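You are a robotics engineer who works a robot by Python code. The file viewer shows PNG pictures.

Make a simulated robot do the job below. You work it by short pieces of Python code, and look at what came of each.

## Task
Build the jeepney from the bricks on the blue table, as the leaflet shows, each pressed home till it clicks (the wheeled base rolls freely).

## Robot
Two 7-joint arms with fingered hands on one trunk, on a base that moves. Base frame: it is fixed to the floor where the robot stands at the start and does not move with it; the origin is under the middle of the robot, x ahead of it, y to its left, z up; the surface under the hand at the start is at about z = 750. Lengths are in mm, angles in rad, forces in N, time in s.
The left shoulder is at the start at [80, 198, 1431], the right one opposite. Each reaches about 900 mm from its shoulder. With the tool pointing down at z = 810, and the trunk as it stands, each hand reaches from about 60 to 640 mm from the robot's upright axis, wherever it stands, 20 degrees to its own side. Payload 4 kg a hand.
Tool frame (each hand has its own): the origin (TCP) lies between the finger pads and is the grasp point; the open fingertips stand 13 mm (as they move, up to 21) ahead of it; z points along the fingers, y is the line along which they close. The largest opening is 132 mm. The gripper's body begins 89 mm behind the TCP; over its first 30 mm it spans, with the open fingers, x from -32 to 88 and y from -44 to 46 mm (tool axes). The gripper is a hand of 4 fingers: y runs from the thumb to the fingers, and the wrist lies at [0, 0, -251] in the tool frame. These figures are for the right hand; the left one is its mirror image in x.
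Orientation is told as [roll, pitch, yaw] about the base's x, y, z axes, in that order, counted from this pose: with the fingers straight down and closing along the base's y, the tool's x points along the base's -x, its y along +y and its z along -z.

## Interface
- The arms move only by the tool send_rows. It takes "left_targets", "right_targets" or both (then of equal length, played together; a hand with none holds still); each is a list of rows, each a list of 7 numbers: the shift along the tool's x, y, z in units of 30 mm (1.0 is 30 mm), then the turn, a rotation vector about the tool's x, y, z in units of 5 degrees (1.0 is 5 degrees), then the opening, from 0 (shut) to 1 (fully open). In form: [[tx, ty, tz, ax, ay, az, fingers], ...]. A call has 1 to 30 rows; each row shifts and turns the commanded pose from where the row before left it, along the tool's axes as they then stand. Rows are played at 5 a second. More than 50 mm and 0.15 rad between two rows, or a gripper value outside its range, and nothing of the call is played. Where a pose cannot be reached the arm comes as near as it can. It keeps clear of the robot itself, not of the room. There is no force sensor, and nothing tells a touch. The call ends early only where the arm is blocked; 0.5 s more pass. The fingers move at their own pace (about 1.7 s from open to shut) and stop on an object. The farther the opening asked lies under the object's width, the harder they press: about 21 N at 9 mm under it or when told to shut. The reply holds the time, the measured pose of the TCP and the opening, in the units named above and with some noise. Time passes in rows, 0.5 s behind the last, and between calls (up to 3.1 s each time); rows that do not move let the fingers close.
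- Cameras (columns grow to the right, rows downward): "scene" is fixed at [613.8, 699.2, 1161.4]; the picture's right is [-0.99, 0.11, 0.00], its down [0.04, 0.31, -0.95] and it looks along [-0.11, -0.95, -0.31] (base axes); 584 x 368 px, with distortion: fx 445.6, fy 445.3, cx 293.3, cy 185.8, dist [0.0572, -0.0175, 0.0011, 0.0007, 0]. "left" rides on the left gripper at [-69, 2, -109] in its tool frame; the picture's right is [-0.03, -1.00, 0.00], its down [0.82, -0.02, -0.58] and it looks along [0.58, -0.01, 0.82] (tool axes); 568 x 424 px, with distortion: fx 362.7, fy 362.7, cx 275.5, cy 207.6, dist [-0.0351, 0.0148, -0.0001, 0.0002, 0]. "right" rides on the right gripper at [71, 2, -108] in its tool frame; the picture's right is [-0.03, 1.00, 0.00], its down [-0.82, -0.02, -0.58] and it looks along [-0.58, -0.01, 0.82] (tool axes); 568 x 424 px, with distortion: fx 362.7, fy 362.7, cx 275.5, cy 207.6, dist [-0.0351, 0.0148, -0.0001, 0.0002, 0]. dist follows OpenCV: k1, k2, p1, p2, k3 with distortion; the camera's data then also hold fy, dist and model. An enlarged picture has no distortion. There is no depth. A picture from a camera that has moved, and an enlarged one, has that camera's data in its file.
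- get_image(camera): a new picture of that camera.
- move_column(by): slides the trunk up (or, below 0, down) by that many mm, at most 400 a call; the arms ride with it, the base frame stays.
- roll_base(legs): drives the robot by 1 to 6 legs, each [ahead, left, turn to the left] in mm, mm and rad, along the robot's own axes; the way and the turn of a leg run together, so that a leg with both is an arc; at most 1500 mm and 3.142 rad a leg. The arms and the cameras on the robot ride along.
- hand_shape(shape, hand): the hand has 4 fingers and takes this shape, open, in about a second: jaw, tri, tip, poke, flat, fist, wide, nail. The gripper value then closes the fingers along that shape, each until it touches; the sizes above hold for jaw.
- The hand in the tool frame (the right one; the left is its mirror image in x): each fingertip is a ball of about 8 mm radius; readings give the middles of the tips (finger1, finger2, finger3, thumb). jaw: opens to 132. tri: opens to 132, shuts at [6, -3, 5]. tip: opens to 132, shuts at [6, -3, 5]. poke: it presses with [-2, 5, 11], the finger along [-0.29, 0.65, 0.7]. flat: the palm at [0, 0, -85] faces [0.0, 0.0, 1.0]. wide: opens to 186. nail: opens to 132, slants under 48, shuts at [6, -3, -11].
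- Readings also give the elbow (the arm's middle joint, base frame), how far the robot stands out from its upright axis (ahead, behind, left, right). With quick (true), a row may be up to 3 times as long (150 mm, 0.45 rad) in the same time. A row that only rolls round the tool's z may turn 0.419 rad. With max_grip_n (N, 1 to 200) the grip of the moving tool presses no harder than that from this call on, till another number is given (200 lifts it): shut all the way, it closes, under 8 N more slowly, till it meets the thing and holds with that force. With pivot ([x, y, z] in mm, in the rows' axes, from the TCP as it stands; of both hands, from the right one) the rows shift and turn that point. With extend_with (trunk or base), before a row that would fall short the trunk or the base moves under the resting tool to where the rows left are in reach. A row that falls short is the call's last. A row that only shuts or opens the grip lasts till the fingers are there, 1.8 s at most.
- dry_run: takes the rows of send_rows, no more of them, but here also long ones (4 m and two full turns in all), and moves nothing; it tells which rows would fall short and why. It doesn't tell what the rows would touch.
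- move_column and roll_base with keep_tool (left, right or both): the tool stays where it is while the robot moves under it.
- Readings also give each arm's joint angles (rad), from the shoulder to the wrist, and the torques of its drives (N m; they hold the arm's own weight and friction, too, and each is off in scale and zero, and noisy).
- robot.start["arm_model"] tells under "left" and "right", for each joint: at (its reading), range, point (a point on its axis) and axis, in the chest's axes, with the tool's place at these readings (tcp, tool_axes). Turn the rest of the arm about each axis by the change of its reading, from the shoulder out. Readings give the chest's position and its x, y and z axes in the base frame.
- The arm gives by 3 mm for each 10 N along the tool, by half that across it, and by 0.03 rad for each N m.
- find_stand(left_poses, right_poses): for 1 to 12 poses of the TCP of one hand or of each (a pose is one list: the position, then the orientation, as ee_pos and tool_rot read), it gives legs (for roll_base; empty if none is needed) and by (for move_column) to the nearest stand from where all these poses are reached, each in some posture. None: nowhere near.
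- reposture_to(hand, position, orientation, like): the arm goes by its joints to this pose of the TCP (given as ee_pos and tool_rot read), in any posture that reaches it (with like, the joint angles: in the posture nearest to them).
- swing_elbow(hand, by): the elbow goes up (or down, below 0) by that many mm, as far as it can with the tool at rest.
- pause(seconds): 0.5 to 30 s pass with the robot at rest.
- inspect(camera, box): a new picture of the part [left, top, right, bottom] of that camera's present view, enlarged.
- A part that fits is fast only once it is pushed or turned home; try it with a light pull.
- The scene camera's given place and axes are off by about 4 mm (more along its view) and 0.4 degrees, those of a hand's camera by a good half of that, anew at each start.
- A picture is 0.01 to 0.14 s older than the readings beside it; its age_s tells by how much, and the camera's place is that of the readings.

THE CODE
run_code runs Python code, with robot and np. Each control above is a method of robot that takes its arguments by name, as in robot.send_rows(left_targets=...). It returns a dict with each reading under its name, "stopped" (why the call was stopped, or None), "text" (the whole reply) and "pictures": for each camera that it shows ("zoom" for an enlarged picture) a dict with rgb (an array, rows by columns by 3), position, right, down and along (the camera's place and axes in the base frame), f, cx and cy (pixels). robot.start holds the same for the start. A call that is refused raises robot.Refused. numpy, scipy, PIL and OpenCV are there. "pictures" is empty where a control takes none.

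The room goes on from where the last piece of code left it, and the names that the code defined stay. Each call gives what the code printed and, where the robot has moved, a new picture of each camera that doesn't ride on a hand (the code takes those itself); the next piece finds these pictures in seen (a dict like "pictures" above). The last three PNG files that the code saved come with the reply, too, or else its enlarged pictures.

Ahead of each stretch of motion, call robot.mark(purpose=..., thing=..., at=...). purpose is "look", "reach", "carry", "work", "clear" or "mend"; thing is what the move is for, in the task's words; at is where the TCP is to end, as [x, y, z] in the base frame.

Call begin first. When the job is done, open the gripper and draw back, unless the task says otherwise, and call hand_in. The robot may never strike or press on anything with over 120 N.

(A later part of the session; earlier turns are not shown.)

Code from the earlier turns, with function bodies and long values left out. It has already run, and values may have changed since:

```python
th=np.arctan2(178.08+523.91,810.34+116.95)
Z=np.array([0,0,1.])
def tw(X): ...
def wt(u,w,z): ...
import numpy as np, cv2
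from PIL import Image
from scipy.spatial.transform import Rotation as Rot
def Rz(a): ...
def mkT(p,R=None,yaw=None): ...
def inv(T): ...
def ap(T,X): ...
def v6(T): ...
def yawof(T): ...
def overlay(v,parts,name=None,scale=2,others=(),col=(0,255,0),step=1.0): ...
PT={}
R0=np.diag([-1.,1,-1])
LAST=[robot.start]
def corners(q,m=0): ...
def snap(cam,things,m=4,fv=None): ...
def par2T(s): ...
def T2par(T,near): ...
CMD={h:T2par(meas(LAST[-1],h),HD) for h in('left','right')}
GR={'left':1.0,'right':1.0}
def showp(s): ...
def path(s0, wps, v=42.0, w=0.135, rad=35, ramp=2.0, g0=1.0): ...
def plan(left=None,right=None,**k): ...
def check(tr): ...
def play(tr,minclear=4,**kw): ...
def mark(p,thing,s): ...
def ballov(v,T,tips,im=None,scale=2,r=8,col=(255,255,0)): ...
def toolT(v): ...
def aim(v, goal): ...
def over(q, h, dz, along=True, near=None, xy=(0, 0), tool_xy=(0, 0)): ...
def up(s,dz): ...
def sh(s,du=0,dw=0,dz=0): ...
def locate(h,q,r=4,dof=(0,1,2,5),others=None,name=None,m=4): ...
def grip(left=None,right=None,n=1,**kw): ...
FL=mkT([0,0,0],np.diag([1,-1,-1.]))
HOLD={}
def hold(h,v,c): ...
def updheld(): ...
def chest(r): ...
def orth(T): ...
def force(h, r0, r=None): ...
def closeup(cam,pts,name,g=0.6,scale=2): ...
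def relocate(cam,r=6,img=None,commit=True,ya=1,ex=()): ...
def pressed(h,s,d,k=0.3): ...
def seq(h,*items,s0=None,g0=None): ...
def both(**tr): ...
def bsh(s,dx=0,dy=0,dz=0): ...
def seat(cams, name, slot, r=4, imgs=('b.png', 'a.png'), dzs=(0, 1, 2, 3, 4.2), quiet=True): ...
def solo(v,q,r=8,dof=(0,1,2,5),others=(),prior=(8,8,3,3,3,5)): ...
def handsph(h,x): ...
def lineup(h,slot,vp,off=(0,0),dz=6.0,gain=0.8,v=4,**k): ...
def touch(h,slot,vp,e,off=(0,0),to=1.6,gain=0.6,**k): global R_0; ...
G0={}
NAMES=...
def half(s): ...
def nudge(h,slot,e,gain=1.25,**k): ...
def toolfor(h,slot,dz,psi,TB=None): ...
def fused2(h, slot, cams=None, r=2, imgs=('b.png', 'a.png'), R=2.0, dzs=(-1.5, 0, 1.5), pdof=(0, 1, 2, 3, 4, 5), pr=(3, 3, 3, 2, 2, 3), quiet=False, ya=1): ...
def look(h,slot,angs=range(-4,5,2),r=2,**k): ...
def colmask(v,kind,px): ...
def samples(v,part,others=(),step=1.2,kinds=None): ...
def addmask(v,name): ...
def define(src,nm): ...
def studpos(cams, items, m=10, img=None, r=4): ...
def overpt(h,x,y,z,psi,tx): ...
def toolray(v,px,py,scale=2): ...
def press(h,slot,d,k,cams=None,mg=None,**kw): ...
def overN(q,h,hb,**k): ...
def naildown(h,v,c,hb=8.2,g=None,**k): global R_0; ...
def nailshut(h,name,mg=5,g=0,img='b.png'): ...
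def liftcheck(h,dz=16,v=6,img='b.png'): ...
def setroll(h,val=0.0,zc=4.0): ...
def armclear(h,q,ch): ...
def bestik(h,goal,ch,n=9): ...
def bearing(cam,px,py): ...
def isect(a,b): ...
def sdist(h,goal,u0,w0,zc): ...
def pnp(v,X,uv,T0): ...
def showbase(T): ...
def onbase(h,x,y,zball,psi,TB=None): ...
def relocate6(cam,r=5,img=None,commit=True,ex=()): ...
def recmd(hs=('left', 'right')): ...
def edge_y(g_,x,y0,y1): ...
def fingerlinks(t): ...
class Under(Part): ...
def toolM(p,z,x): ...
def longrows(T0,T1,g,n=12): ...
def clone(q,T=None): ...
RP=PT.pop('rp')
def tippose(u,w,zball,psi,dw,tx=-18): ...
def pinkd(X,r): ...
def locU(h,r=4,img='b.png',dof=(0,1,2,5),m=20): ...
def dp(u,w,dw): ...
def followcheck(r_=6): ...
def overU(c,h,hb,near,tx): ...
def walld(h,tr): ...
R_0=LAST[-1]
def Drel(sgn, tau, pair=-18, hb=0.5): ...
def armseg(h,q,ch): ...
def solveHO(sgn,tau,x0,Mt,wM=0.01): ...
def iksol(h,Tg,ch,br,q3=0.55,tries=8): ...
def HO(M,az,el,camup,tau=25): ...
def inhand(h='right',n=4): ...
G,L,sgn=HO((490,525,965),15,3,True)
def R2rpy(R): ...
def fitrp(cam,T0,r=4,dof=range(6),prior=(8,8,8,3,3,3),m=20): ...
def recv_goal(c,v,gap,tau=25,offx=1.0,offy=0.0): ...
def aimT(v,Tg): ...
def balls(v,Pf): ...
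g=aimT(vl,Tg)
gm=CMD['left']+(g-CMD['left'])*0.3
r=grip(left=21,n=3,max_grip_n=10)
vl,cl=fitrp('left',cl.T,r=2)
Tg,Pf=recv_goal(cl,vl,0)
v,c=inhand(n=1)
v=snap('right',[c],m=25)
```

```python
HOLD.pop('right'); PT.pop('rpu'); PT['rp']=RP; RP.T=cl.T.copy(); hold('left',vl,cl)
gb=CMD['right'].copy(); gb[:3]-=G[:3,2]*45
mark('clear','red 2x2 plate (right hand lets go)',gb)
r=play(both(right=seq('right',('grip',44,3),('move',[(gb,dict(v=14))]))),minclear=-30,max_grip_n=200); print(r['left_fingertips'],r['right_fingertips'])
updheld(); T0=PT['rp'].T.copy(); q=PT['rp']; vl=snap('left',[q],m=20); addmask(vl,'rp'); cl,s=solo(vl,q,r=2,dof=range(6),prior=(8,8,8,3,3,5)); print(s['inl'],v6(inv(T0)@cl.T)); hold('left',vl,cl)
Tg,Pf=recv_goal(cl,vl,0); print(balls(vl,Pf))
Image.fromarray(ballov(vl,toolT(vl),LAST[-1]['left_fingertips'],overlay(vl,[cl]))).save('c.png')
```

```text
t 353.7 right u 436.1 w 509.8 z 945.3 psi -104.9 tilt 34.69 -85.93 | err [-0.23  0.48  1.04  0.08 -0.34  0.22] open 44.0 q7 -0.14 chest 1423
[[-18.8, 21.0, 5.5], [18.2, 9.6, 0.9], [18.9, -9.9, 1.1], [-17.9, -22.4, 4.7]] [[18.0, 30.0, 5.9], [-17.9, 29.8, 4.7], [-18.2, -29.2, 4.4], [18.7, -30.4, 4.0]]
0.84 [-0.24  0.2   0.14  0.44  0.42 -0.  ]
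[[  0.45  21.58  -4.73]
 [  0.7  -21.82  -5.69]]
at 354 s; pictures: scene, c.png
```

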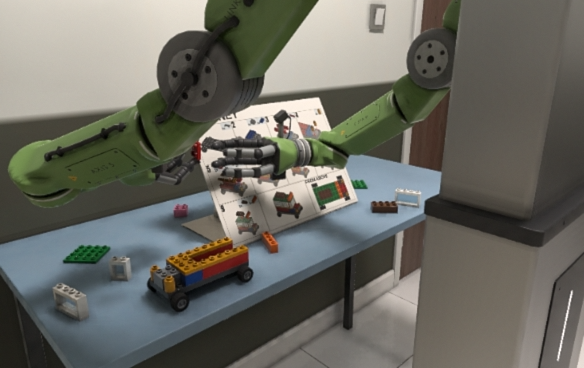

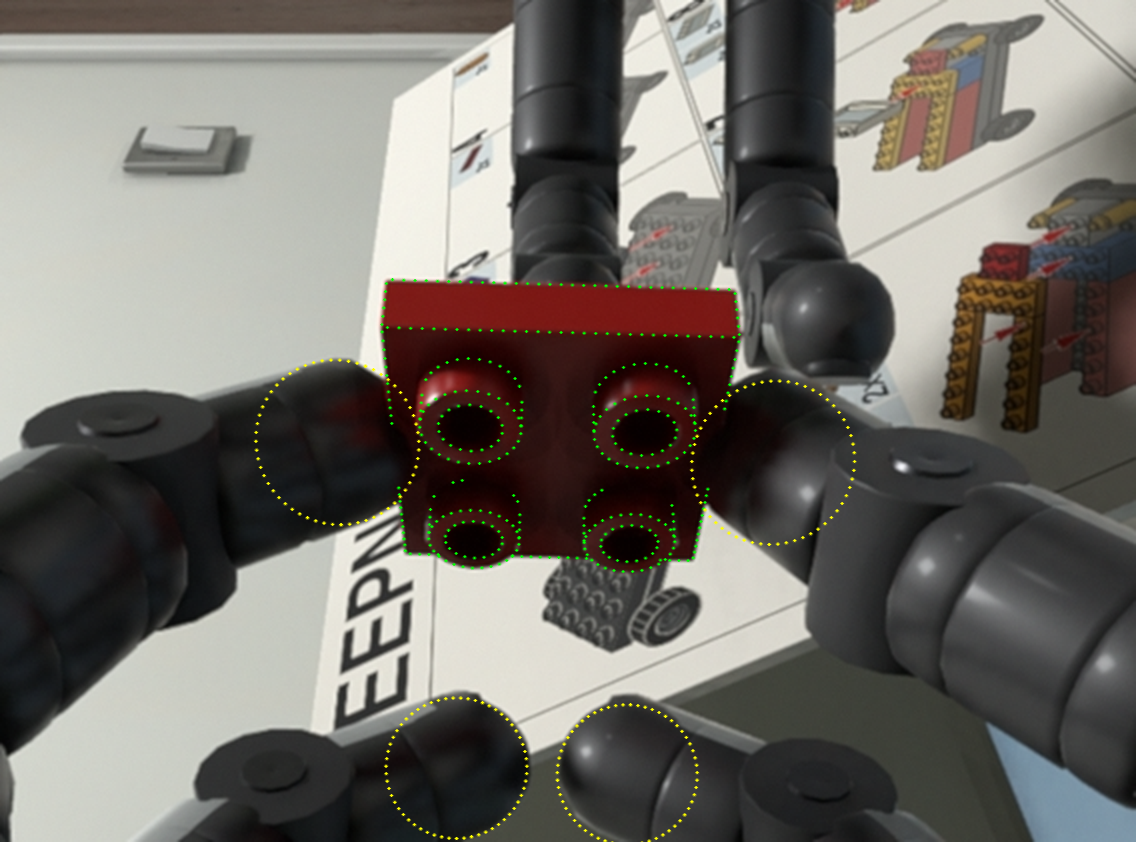

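```python
relocate('scene',r=5,commit=False)
gH=bsh(toolfor('left','rp',15,90),2.5,0); print(showp(gH),iksol('left',par2T(gH),chest(LAST[-1]),-1).round(2))
trL=path(CMD['left'],[(sh(CMD['left']+(up(gH,40)-CMD['left'])*0.5,10,0,15),dict(r=60)),(up(gH,25),dict(r=15)),(gH,dict(v=12))],g0=GR['left'])
v,c=locate('scene',PT['win4b'],r=8,name='a.png',m=15)
gR=up(over(PT['win4b'],'right',35.3,near=20),45); print(showp(gR))
mid=CMD['right']+(gR-CMD['right'])*0.5; mid[:3]=wt(150,470,930)
trR=path(CMD['right'],[(mid,dict(r=120,g=40/132)),gR],g0=GR['right'])
tr=both(left=trL,right=trR); check(tr); print(len(trL),len(trR))
for x in trR[::3]:
    T=par2T(x[:6]); q=iksol('right',T,chest(LAST[-1]),-1); X,rr=handsph('right',x); print(showp(x),None if q is None else (q.round(2),round(armclear('right',q,chest(LAST[-1]))[0])),'low %.0f'%(X[:,2]-rr).min(),tw(X[-4]).round())
for x in trL[::3]:
    T=par2T(x[:6]); q=iksol('left',T,chest(LAST[-1]),-1); X,rr=handsph('left',x); print(showp(x),None if q is None else q.round(2),'low %.0f'%(X[:,2]-rr).min())
```

```text
scene: assembly q 0.79 n 2742  u 553.7 w 426.3 z 771.1 yaw -0.44 tilt [-0.17 -0.08]
u 604.5 w 426.7 z 832.0 psi 89.8 tilt -14.07 19.01 [ 0.48 -0.46  0.55  1.45  1.11 -2.15 -2.85]
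scene win4b   u -60.0 w 402.3 z 748.6  yaw(vs u) 111.5 n 565 inl 0.87 rms 0.29 | in tool 
u -61.5 w 403.1 z 833.4 psi 21.7 tilt 0.00 0.00
left 23 rows; clearance leaflet/other hand (np.float64(66.9), np.float64(49.9))
right 23 rows; clearance leaflet/other hand (np.float64(35.3), np.float64(49.9))
every row is in reach
left fingertips at the last pose, as now bent (base frame): [[739.0, 50.0, 820.0], [721.0, 22.0, 838.0], [732.0, 7.0, 838.0], [764.0, 16.0, 820.0]]
right fingertips at the last pose, as now bent (base frame): [[194.0, -324.0, 829.0], [225.0, -342.0, 830.0], [194.0, -394.0, 830.0], [162.0, -375.0, 830.0]]
19 23
u 428.2 w 508.2 z 943.9 psi -103.2 tilt 34.53 -84.93 (array([-0.01, -0.36,  0.55,  0.9 ,  2.2 , -1.6 , -0.05]), 100) low 884 [182. 442. 936.]
u 352.7 w 497.8 z 940.1 psi -86.5 tilt 29.91 -73.56 (array([ 0.26, -0.44,  0.55,  1.17,  1.97, -1.83, -0.03]), 133) low 900 [111. 433. 987.]
u 271.6 w 486.7 z 936.1 psi -68.6 tilt 24.95 -61.37 (array([ 0.49, -0.44,  0.55,  1.35,  1.87, -2.15, -0.09]), 165) low 893 [  46.  426. 1039.]
u 194.3 w 474.2 z 927.8 psi -50.6 tilt 19.99 -49.17 (array([ 0.64, -0.39,  0.55,  1.44,  1.82, -2.41, -0.24]), 190) low 888 [  -3.  421. 1081.]
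u 124.3 w 459.0 z 911.7 psi -32.7 tilt 15.04 -36.98 (array([ 0.73, -0.35,  0.55,  1.47,  1.68, -2.54, -0.55]), 210) low 878 [ -34.  417. 1107.]
u 60.4 w 441.5 z 888.8 psi -14.8 tilt 10.08 -24.78 (array([ 0.78, -0.32,  0.55,  1.47,  1.4 , -2.48, -1.02]), 222) low 863 [ -51.  412. 1116.]
u 0.3 w 422.6 z 861.6 psi 3.2 tilt 5.12 -12.59 (array([ 0.81, -0.31,  0.55,  1.44,  1.02, -2.26, -1.58]), 225) low 840 [ -58.  407. 1109.]
u -55.5 w 405.0 z 836.1 psi 19.9 tilt 0.50 -1.22 (array([ 0.83, -0.31,  0.55,  1.38,  0.68, -2.  , -2.08]), 220) low 821 [ -61.  403. 1091.]
u 496.9 w 540.3 z 968.4 psi 186.5 tilt -63.35 59.31 [ 0.48 -0.11  0.55  0.79  2.27 -2.34 -1.14] low 911
u 520.1 w 519.7 z 956.3 psi 168.9 tilt -54.38 51.98 [ 0.54 -0.19  0.55  1.02  2.15 -2.41 -1.3 ] low 907
u 543.9 w 497.5 z 940.7 psi 150.0 tilt -44.76 44.11 [ 0.58 -0.25  0.55  1.22  2.01 -2.5  -1.52] low 900
u 565.4 w 475.3 z 920.1 psi 131.1 tilt -35.15 36.25 [ 0.58 -0.32  0.55  1.36  1.84 -2.53 -1.83] low 888
u 584.0 w 453.1 z 893.0 psi 112.3 tilt -25.53 28.39 [ 0.55 -0.38  0.55  1.47  1.57 -2.45 -2.23] low 866
u 601.2 w 431.0 z 861.8 psi 93.4 tilt -15.92 20.52 [ 0.49 -0.45  0.55  1.53  1.25 -2.3  -2.67] low 840
u 604.5 w 426.7 z 832.0 psi 89.8 tilt -14.07 19.01 [ 0.48 -0.46  0.55  1.45  1.11 -2.15 -2.85] low 811
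at 354 s; pictures: scene, a.png
```

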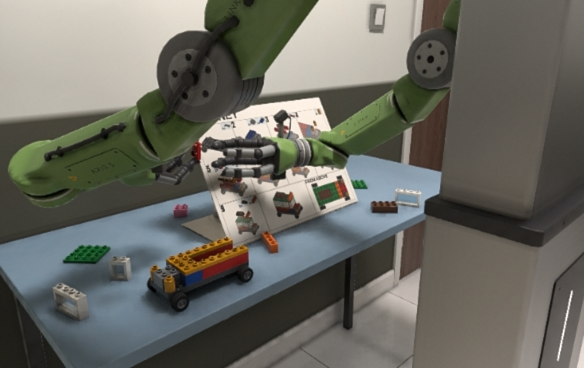

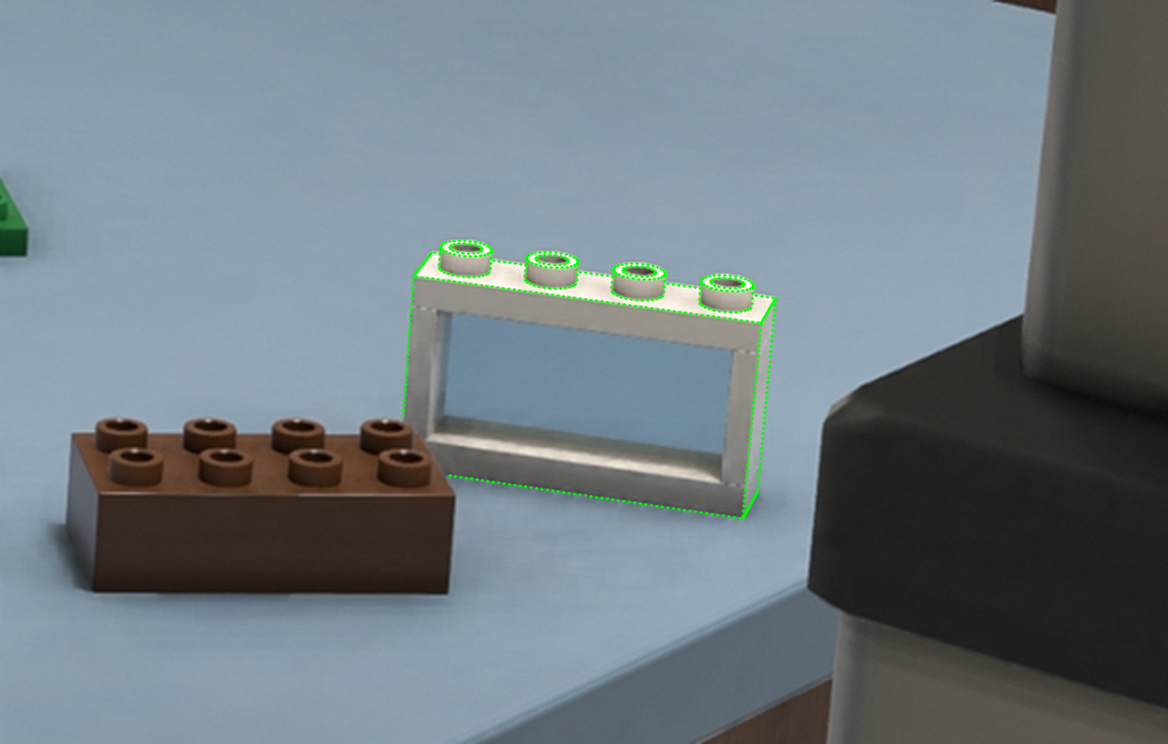

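```python
gR=up(over(PT['win4b'],'right',35.3,near=20),26)
trR=path(CMD['right'],[(mid,dict(r=120,g=40/132)),(up(gR,25),dict(r=20)),(gR,dict(v=20))],g0=GR['right'])
tr=both(left=trL,right=trR)
mark('carry',NAMES['rp'],gH)
r=play(tr); print(r['left_fingertips'])
vp,e=look('left','rp',r=5)
```

```text
t 359.7 left u 604.7 w 426.1 z 832.6 psi 89.7 tilt -13.79 19.02 | err [ 0.11 -0.55  0.62 -0.04  0.28  0.01] open 24.2 q7 -2.80 chest 1423
t 359.7 right u -60.8 w 403.0 z 815.9 psi 21.5 tilt -0.23 0.28 | err [ 0.66 -0.12  1.53 -0.19 -0.23  0.28] open 41.1 q7 -2.17 chest 1423
[[-18.8, 21.0, 5.5], [18.2, 9.6, 0.9], [18.9, -9.9, 1.1], [-17.9, -22.4, 4.7]]
   left: assembly q 0.64 n 3312  u 552.9 w 428.5 z 771.2 yaw -0.60 tilt [ 0.04 -0.29]
   scene: assembly q 0.76 n 3696  u 553.7 w 426.3 z 771.1 yaw -0.43 tilt [-0.13 -0.14]
rp vs rp: dxyz [ 4.55  0.57 14.26] rot [ 0.08 -0.48  0.21] q 0.80 | others [(0.8, [4.5, 0.6, 14.3]), (0.8, [4.5, 0.6, 14.3])]
      in tool [-21.74  -0.53   8.03  19.2  -18.79 -88.22]
at 360 s; pictures: scene, b.png, a.png
```

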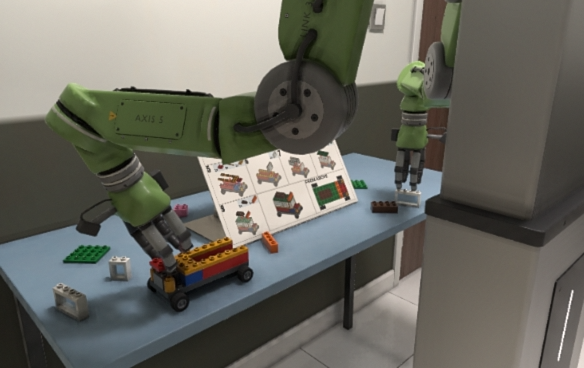

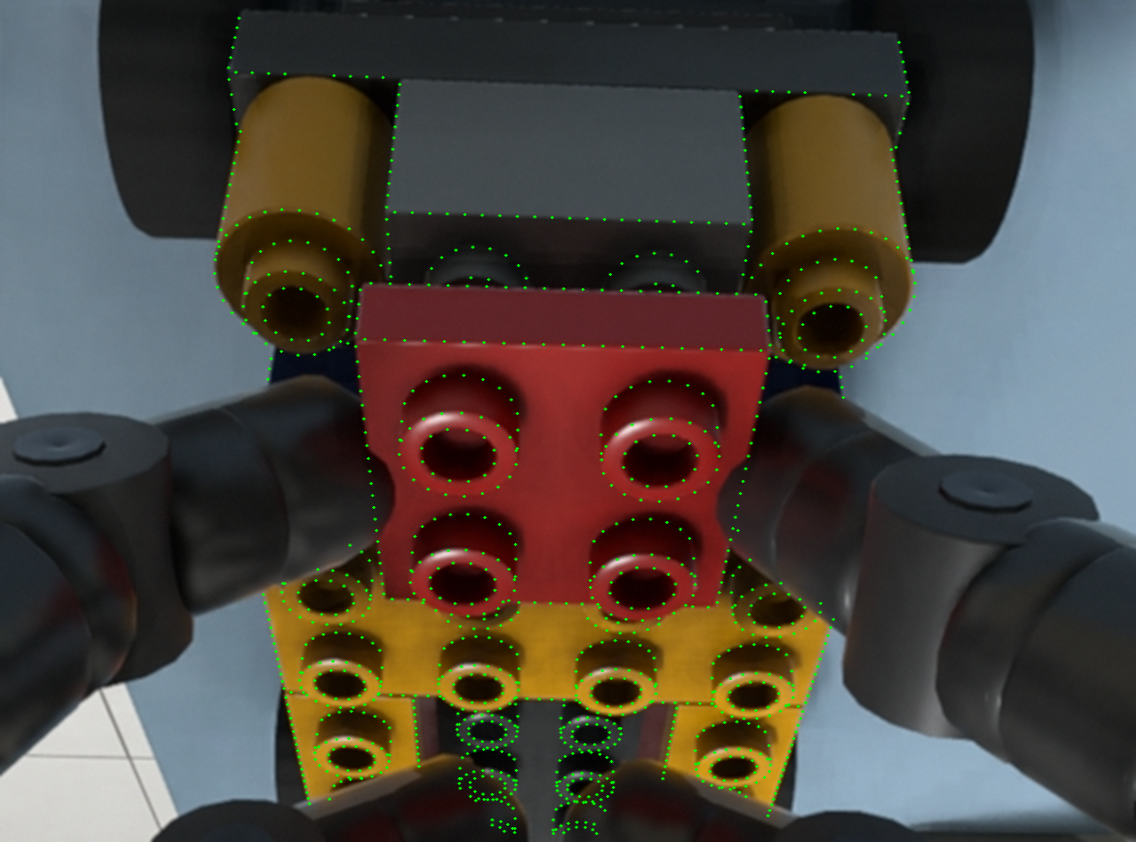

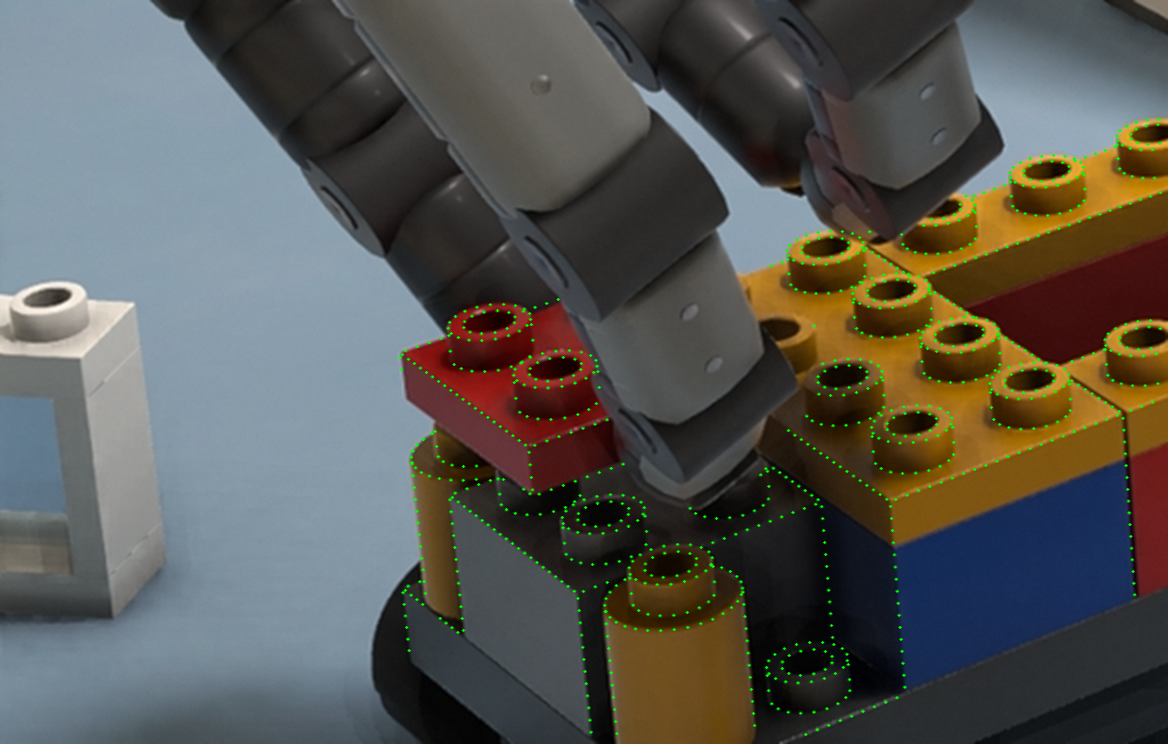

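```python
vp,e=lineup('left','rp',vp,off=(0.6,0),dz=5.8,gain=1.0,v=3)
```

```text
t 361.0 left u 599.7 w 426.2 z 823.5 psi 89.6 tilt -14.26 19.17 | err [-1.03 -0.96 -0.14  0.08  0.09 -0.23] open 24.2 q7 -2.83 chest 1423
   left: assembly q 0.62 n 3128  u 553.0 w 427.7 z 771.5 yaw -0.63 tilt [-0.02 -0.4 ]
   scene: assembly q 0.75 n 3125  u 553.7 w 426.4 z 771.0 yaw -0.44 tilt [-0.17 -0.12]
rp vs rp: dxyz [0.51 0.1  6.38] rot [-0.02  0.1   0.02] q 0.79 | others [(0.79, [0.5, 0.1, 6.4]), (0.79, [0.5, 0.1, 6.4])]
      in tool [-21.82  -0.49   7.61  18.89 -18.77 -88.15]
at 361 s; pictures: scene, b.png, a.png
```

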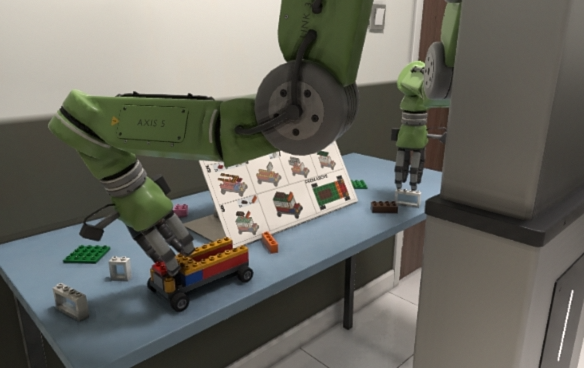

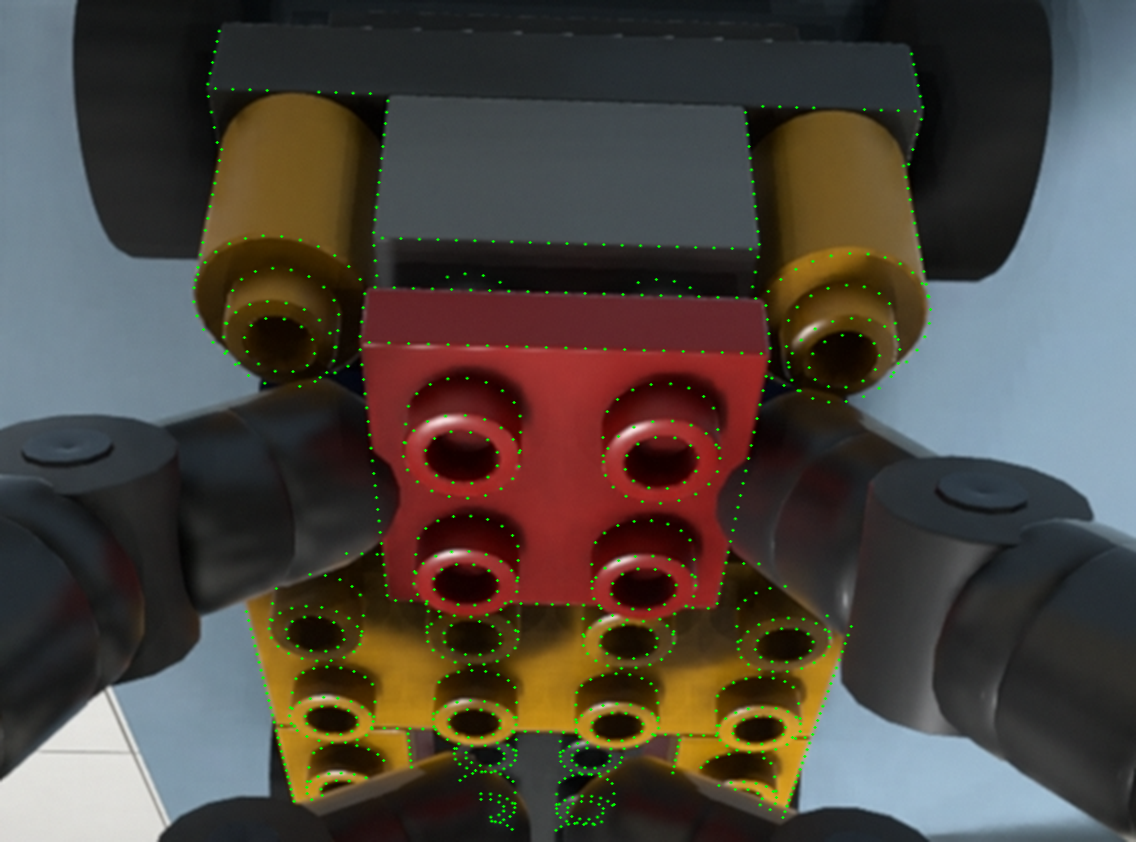

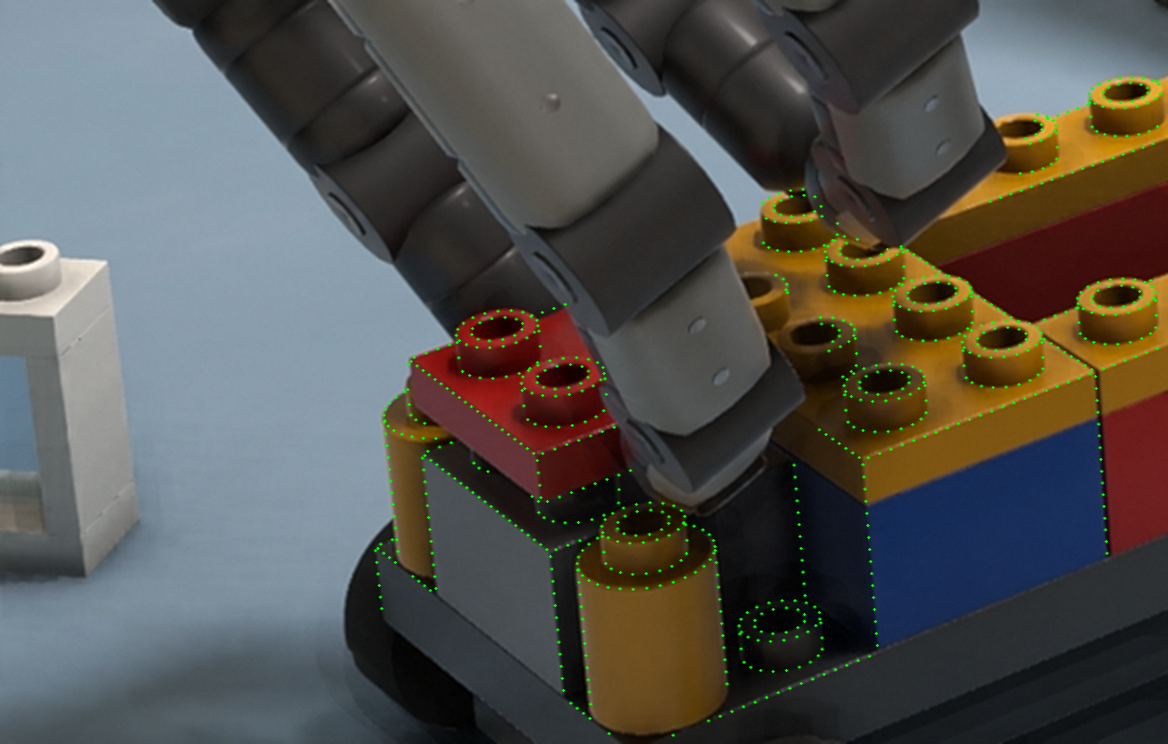

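```python
vp,e=touch('left','rp',vp,e,off=(0.05,0.0),to=1.8,gain=0.0); print(LAST[-1]['left_fingertips'])
```

```text
t 362.4 left u 600.1 w 428.1 z 821.1 psi 89.8 tilt -14.24 18.97 | err [-0.22  0.83  2.08  0.22  0.11 -0.43] open 24.3 q7 -2.84 chest 1424
   F [1.38 2.34 2.75]
   left: assembly q 0.61 n 3054  u 554.2 w 429.6 z 771.2 yaw -0.61 tilt [ 0.03 -0.38]
   scene: assembly q 0.74 n 3080  u 554.5 w 426.5 z 771.0 yaw -0.48 tilt [-0.14 -0.12]
rp vs rp: dxyz [-0.18 -0.44  3.99] rot [ 0.01 -0.13  0.02] q 0.79 | others [(0.79, [-0.2, -0.4, 4.0]), (0.79, [-0.2, -0.4, 4.0])]
      in tool [-22.01  -0.45   7.08  18.85 -19.02 -88.08]
[[-18.8, 21.0, 5.5], [18.2, 9.6, 0.9], [18.9, -9.9, 1.1], [-17.9, -22.4, 4.7]]
at 362 s; pictures: scene, b.png, a.png
```

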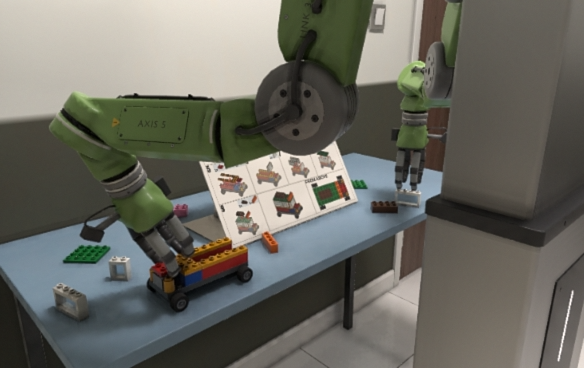

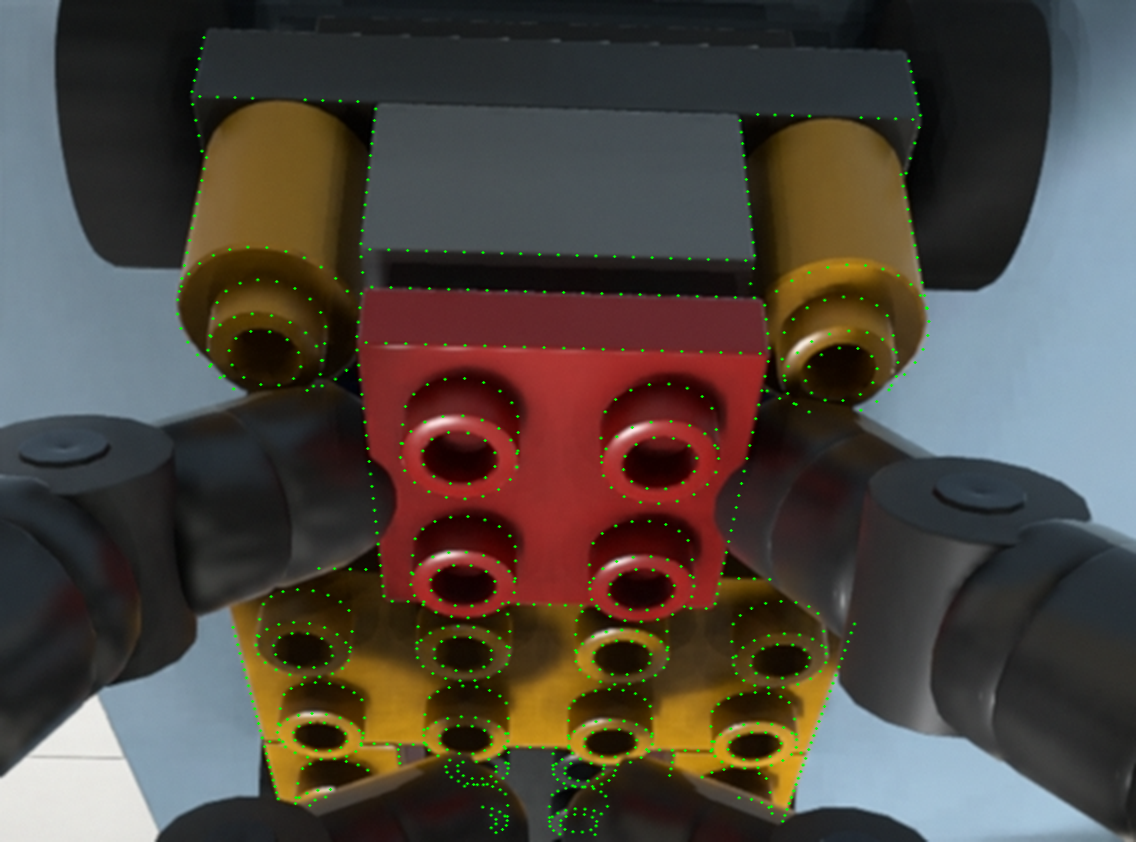

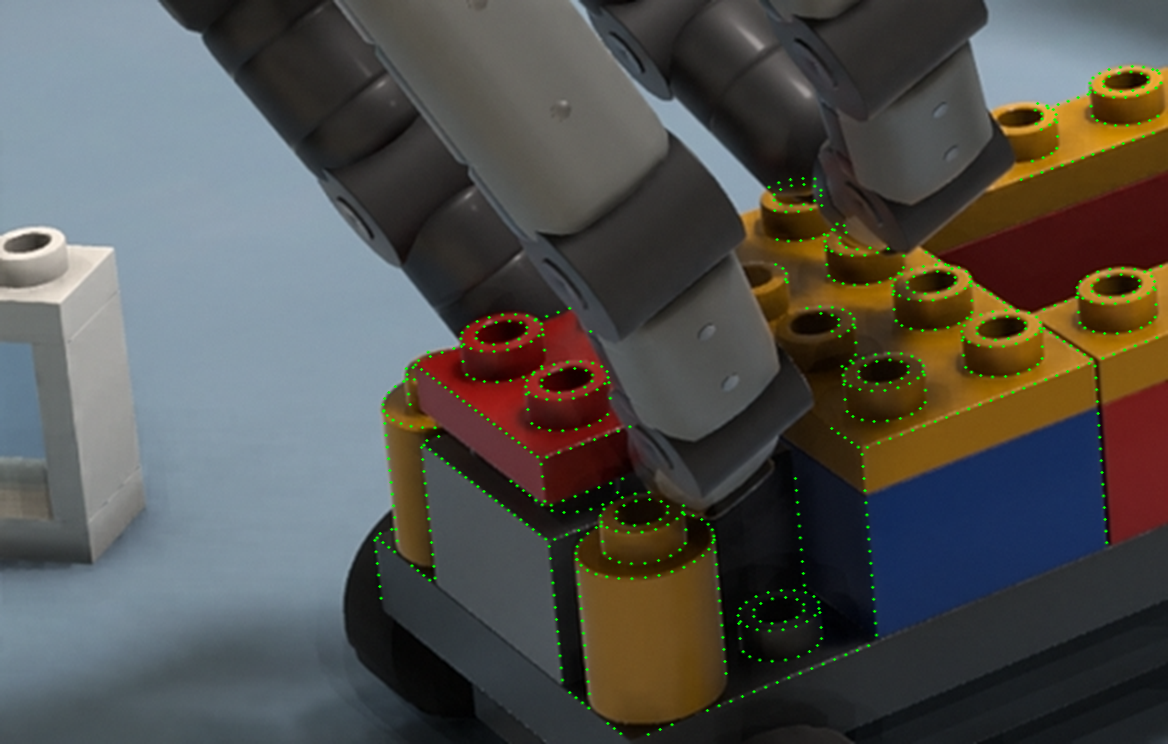

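```python
s=bsh(CMD['left'],0,0.7); G0['left']=bsh(G0['left'],0,0.7)
r=play(plan(left=[(up(s,0.6),dict(v=0.8,r=0)),(pressed('left',s,3.0,0.15),dict(v=1.3))])); print(force('left',R_0),r['left_fingertips'])
vp,e=look('left','rp')
```

```text
t 363.6 left u 600.6 w 426.4 z 821.3 psi 89.8 tilt -14.23 18.76 | err [ 0.31  0.34  5.28  0.24  0.11 -0.64] open 24.7 q7 -2.85 chest 1424
[-0.13  2.53  6.2 ] [[-18.8, 21.0, 5.5], [18.2, 9.6, 0.9], [18.9, -9.9, 1.1], [-18.2, -20.6, 4.5]]
   left: assembly q 0.61 n 3003  u 554.6 w 427.1 z 771.2 yaw -0.62 tilt [-0.01 -0.32]
   scene: assembly q 0.73 n 3046  u 554.9 w 426.5 z 771.0 yaw -0.47 tilt [-0.13 -0.11]
rp vs rp: dxyz [0.08 0.02 3.34] rot [ 0.31 -2.08  0.07] q 0.82 | others [(0.82, [0.1, 0.0, 3.3]), (0.82, [0.1, 0.0, 3.3])]
      in tool [-22.23  -0.27   6.72  19.96 -20.66 -88.01]
at 364 s; pictures: scene, b.png, a.png
```

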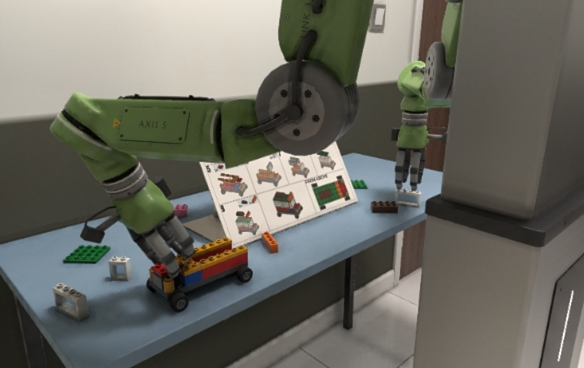

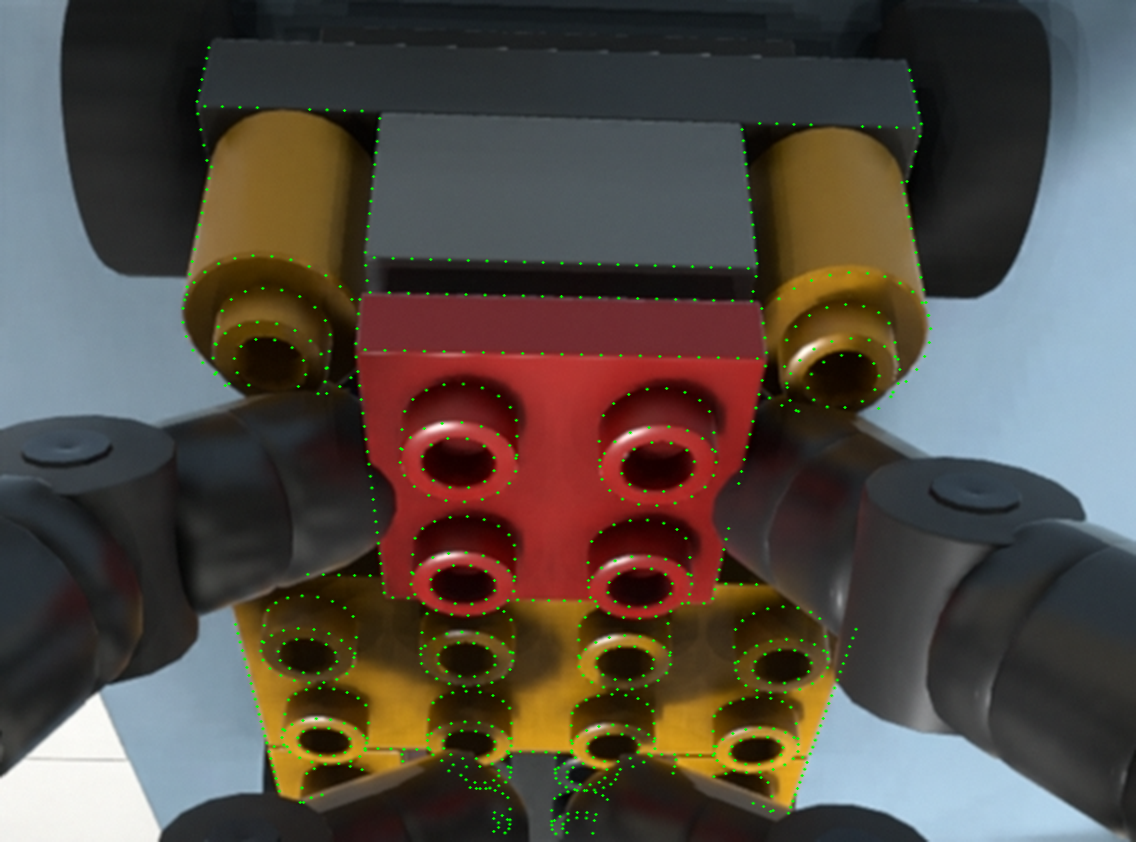

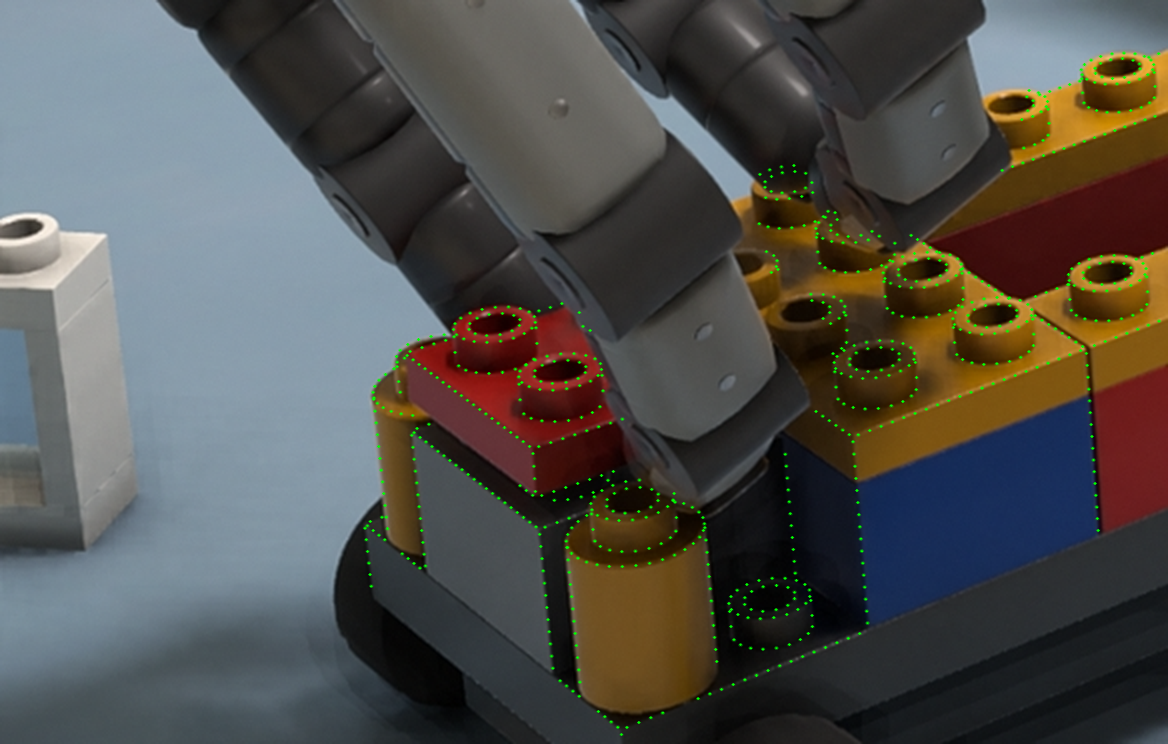

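```python
a=up(G0['left'],2.6); Hh=HOLD.pop('left'); T_rp=PT['rp'].T.copy()
def pairpose(h,x,y,zball,psi,tilt,tx):
    # near/far pair's middle over chassis point; wrist leaning by tilt toward the pair's own side
    s=overpt(h,x,y,zball+5,psi,tx); s[3]+=yawof(PT['base'].T)-th; s[:3]=ap(PT['base'].T,[x,y,zball+5])-(Rz(s[3])@R0)@np.array([tx,0,0.])
    T=par2T(s)@mkT([tx,0,5])@mkT([0,0,0],Rot.from_rotvec([0,-np.sign(tx)*np.radians(tilt),0]).as_matrix())@mkT([-tx,0,-5]); return T2par(T,s[3])
gP=pairpose('left',64,0,28.8+3.3+9.8+7.3,90,13,-18); print(showp(gP)); gPa=aim(vp,gP)
mark('work','red 2x2 plate (press home)',up(gPa,-3))
r=play(both(left=seq('left',('move',[(a,dict(v=3))]),('grip',44,3),('move',[(up(a,12),dict(v=6,r=4)),(up(gPa,8),dict(v=6))]))),max_grip_n=200); print(r['left_fingertips'])
vp,e=seat(['left','scene'],'rp','rp')
```

```text
u 601.8 w 427.6 z 829.7 psi 89.4 tilt -7.73 10.45
t 367.4 left u 601.1 w 426.4 z 836.7 psi 89.3 tilt -7.78 11.00 | err [-0.27  0.17  1.73  0.23  0.1  -0.11] open 44.9 q7 -2.73 chest 1424
[[-17.6, 30.3, 5.3], [18.5, 30.1, 4.0], [18.8, -29.0, 5.0], [-17.8, -29.4, 4.9]]
   left: assembly q 0.64 n 4197  u 556.4 w 427.3 z 771.0 yaw -0.56 tilt [ 0.04 -0.32]
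   scene: assembly q 0.75 n 3007  u 556.7 w 426.5 z 771.1 yaw -0.49 tilt [-0.09 -0.13]
rp in rp: dxyz [ 0.06 -0.01  3.3 ] rot [ 0.04 -2.27  0.14] q 0.76 corner gaps [3.92 2.67 3.94 2.69]
      in tool [-24.79  -0.83  25.35  12.92 -12.4  -89.45]
at 367 s; pictures: scene, b.png, a.png
```

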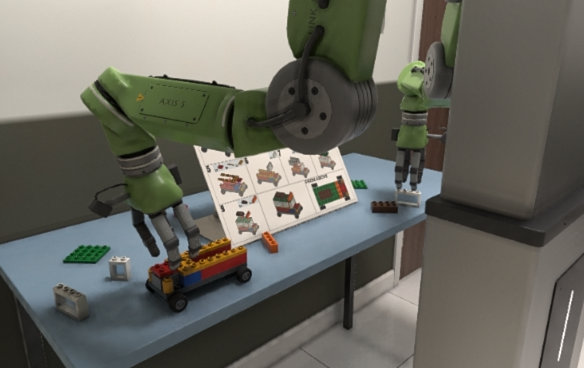

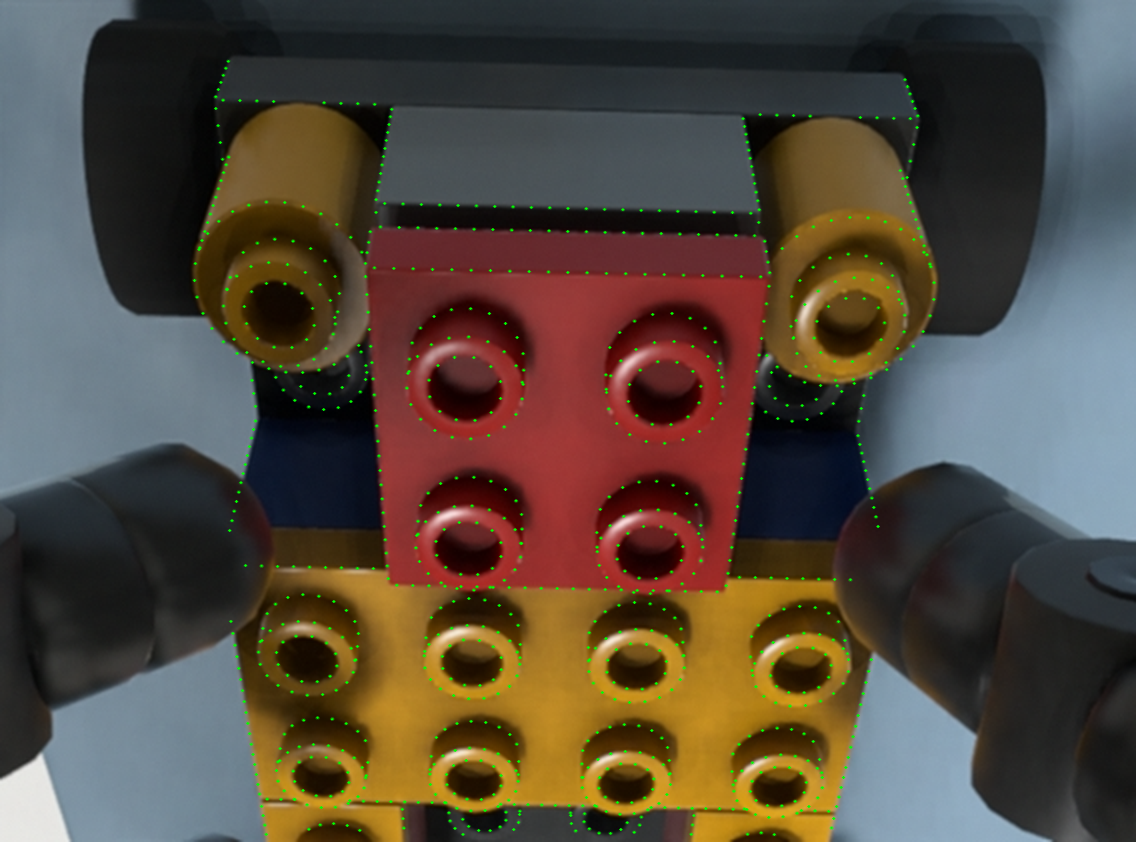

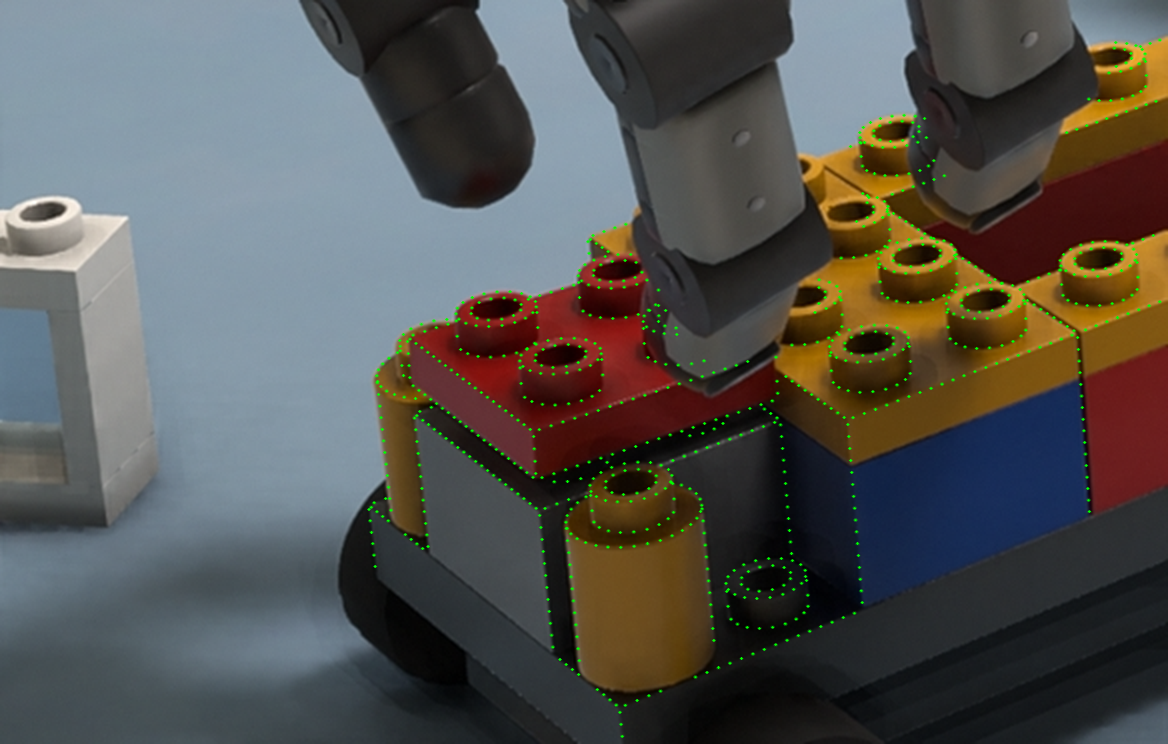

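```python
g=aim(vp,pairpose('left',64,0,28.8+3.3+9.8+7.3,90,13,-18)); g[3:]=CMD['left'][3:]
r=play(plan(left=[(up(g,4),dict(v=4,g=0))])); print(r['left_fingertips'])
v=relocate('left',r=2,ex=['rp']); tips=np.array(r['left_fingertips']); B=ap(inv(PT['base'].T)@toolT(v),tips); print(B)
closeup('scene',corners(PT['rp'],22),'a.png'); closeup('left',corners(PT['rp'],22),'b.png')
```

```text
t 370.5 left u 603.0 w 426.9 z 833.5 psi 89.2 tilt -7.89 11.20 | err [ 0.08 -0.03 -1.03  0.12 -0.01  0.09] open 0.0 q7 -2.74 chest 1424
[[-17.5, 5.1, 5.4], [17.7, 6.5, 5.1], [17.8, -4.4, 5.1], [-18.0, -5.5, 3.6]]
   left: assembly q 0.59 n 1950  u 556.8 w 427.7 z 771.4 yaw -0.52 tilt [ 0.04 -0.33]
[[62.97  5.3  51.92]
 [28.9   6.7  60.79]
 [28.79 -4.2  60.74]
 [63.88 -5.31 53.47]]
at 371 s; pictures: scene, a.png, b.png
```

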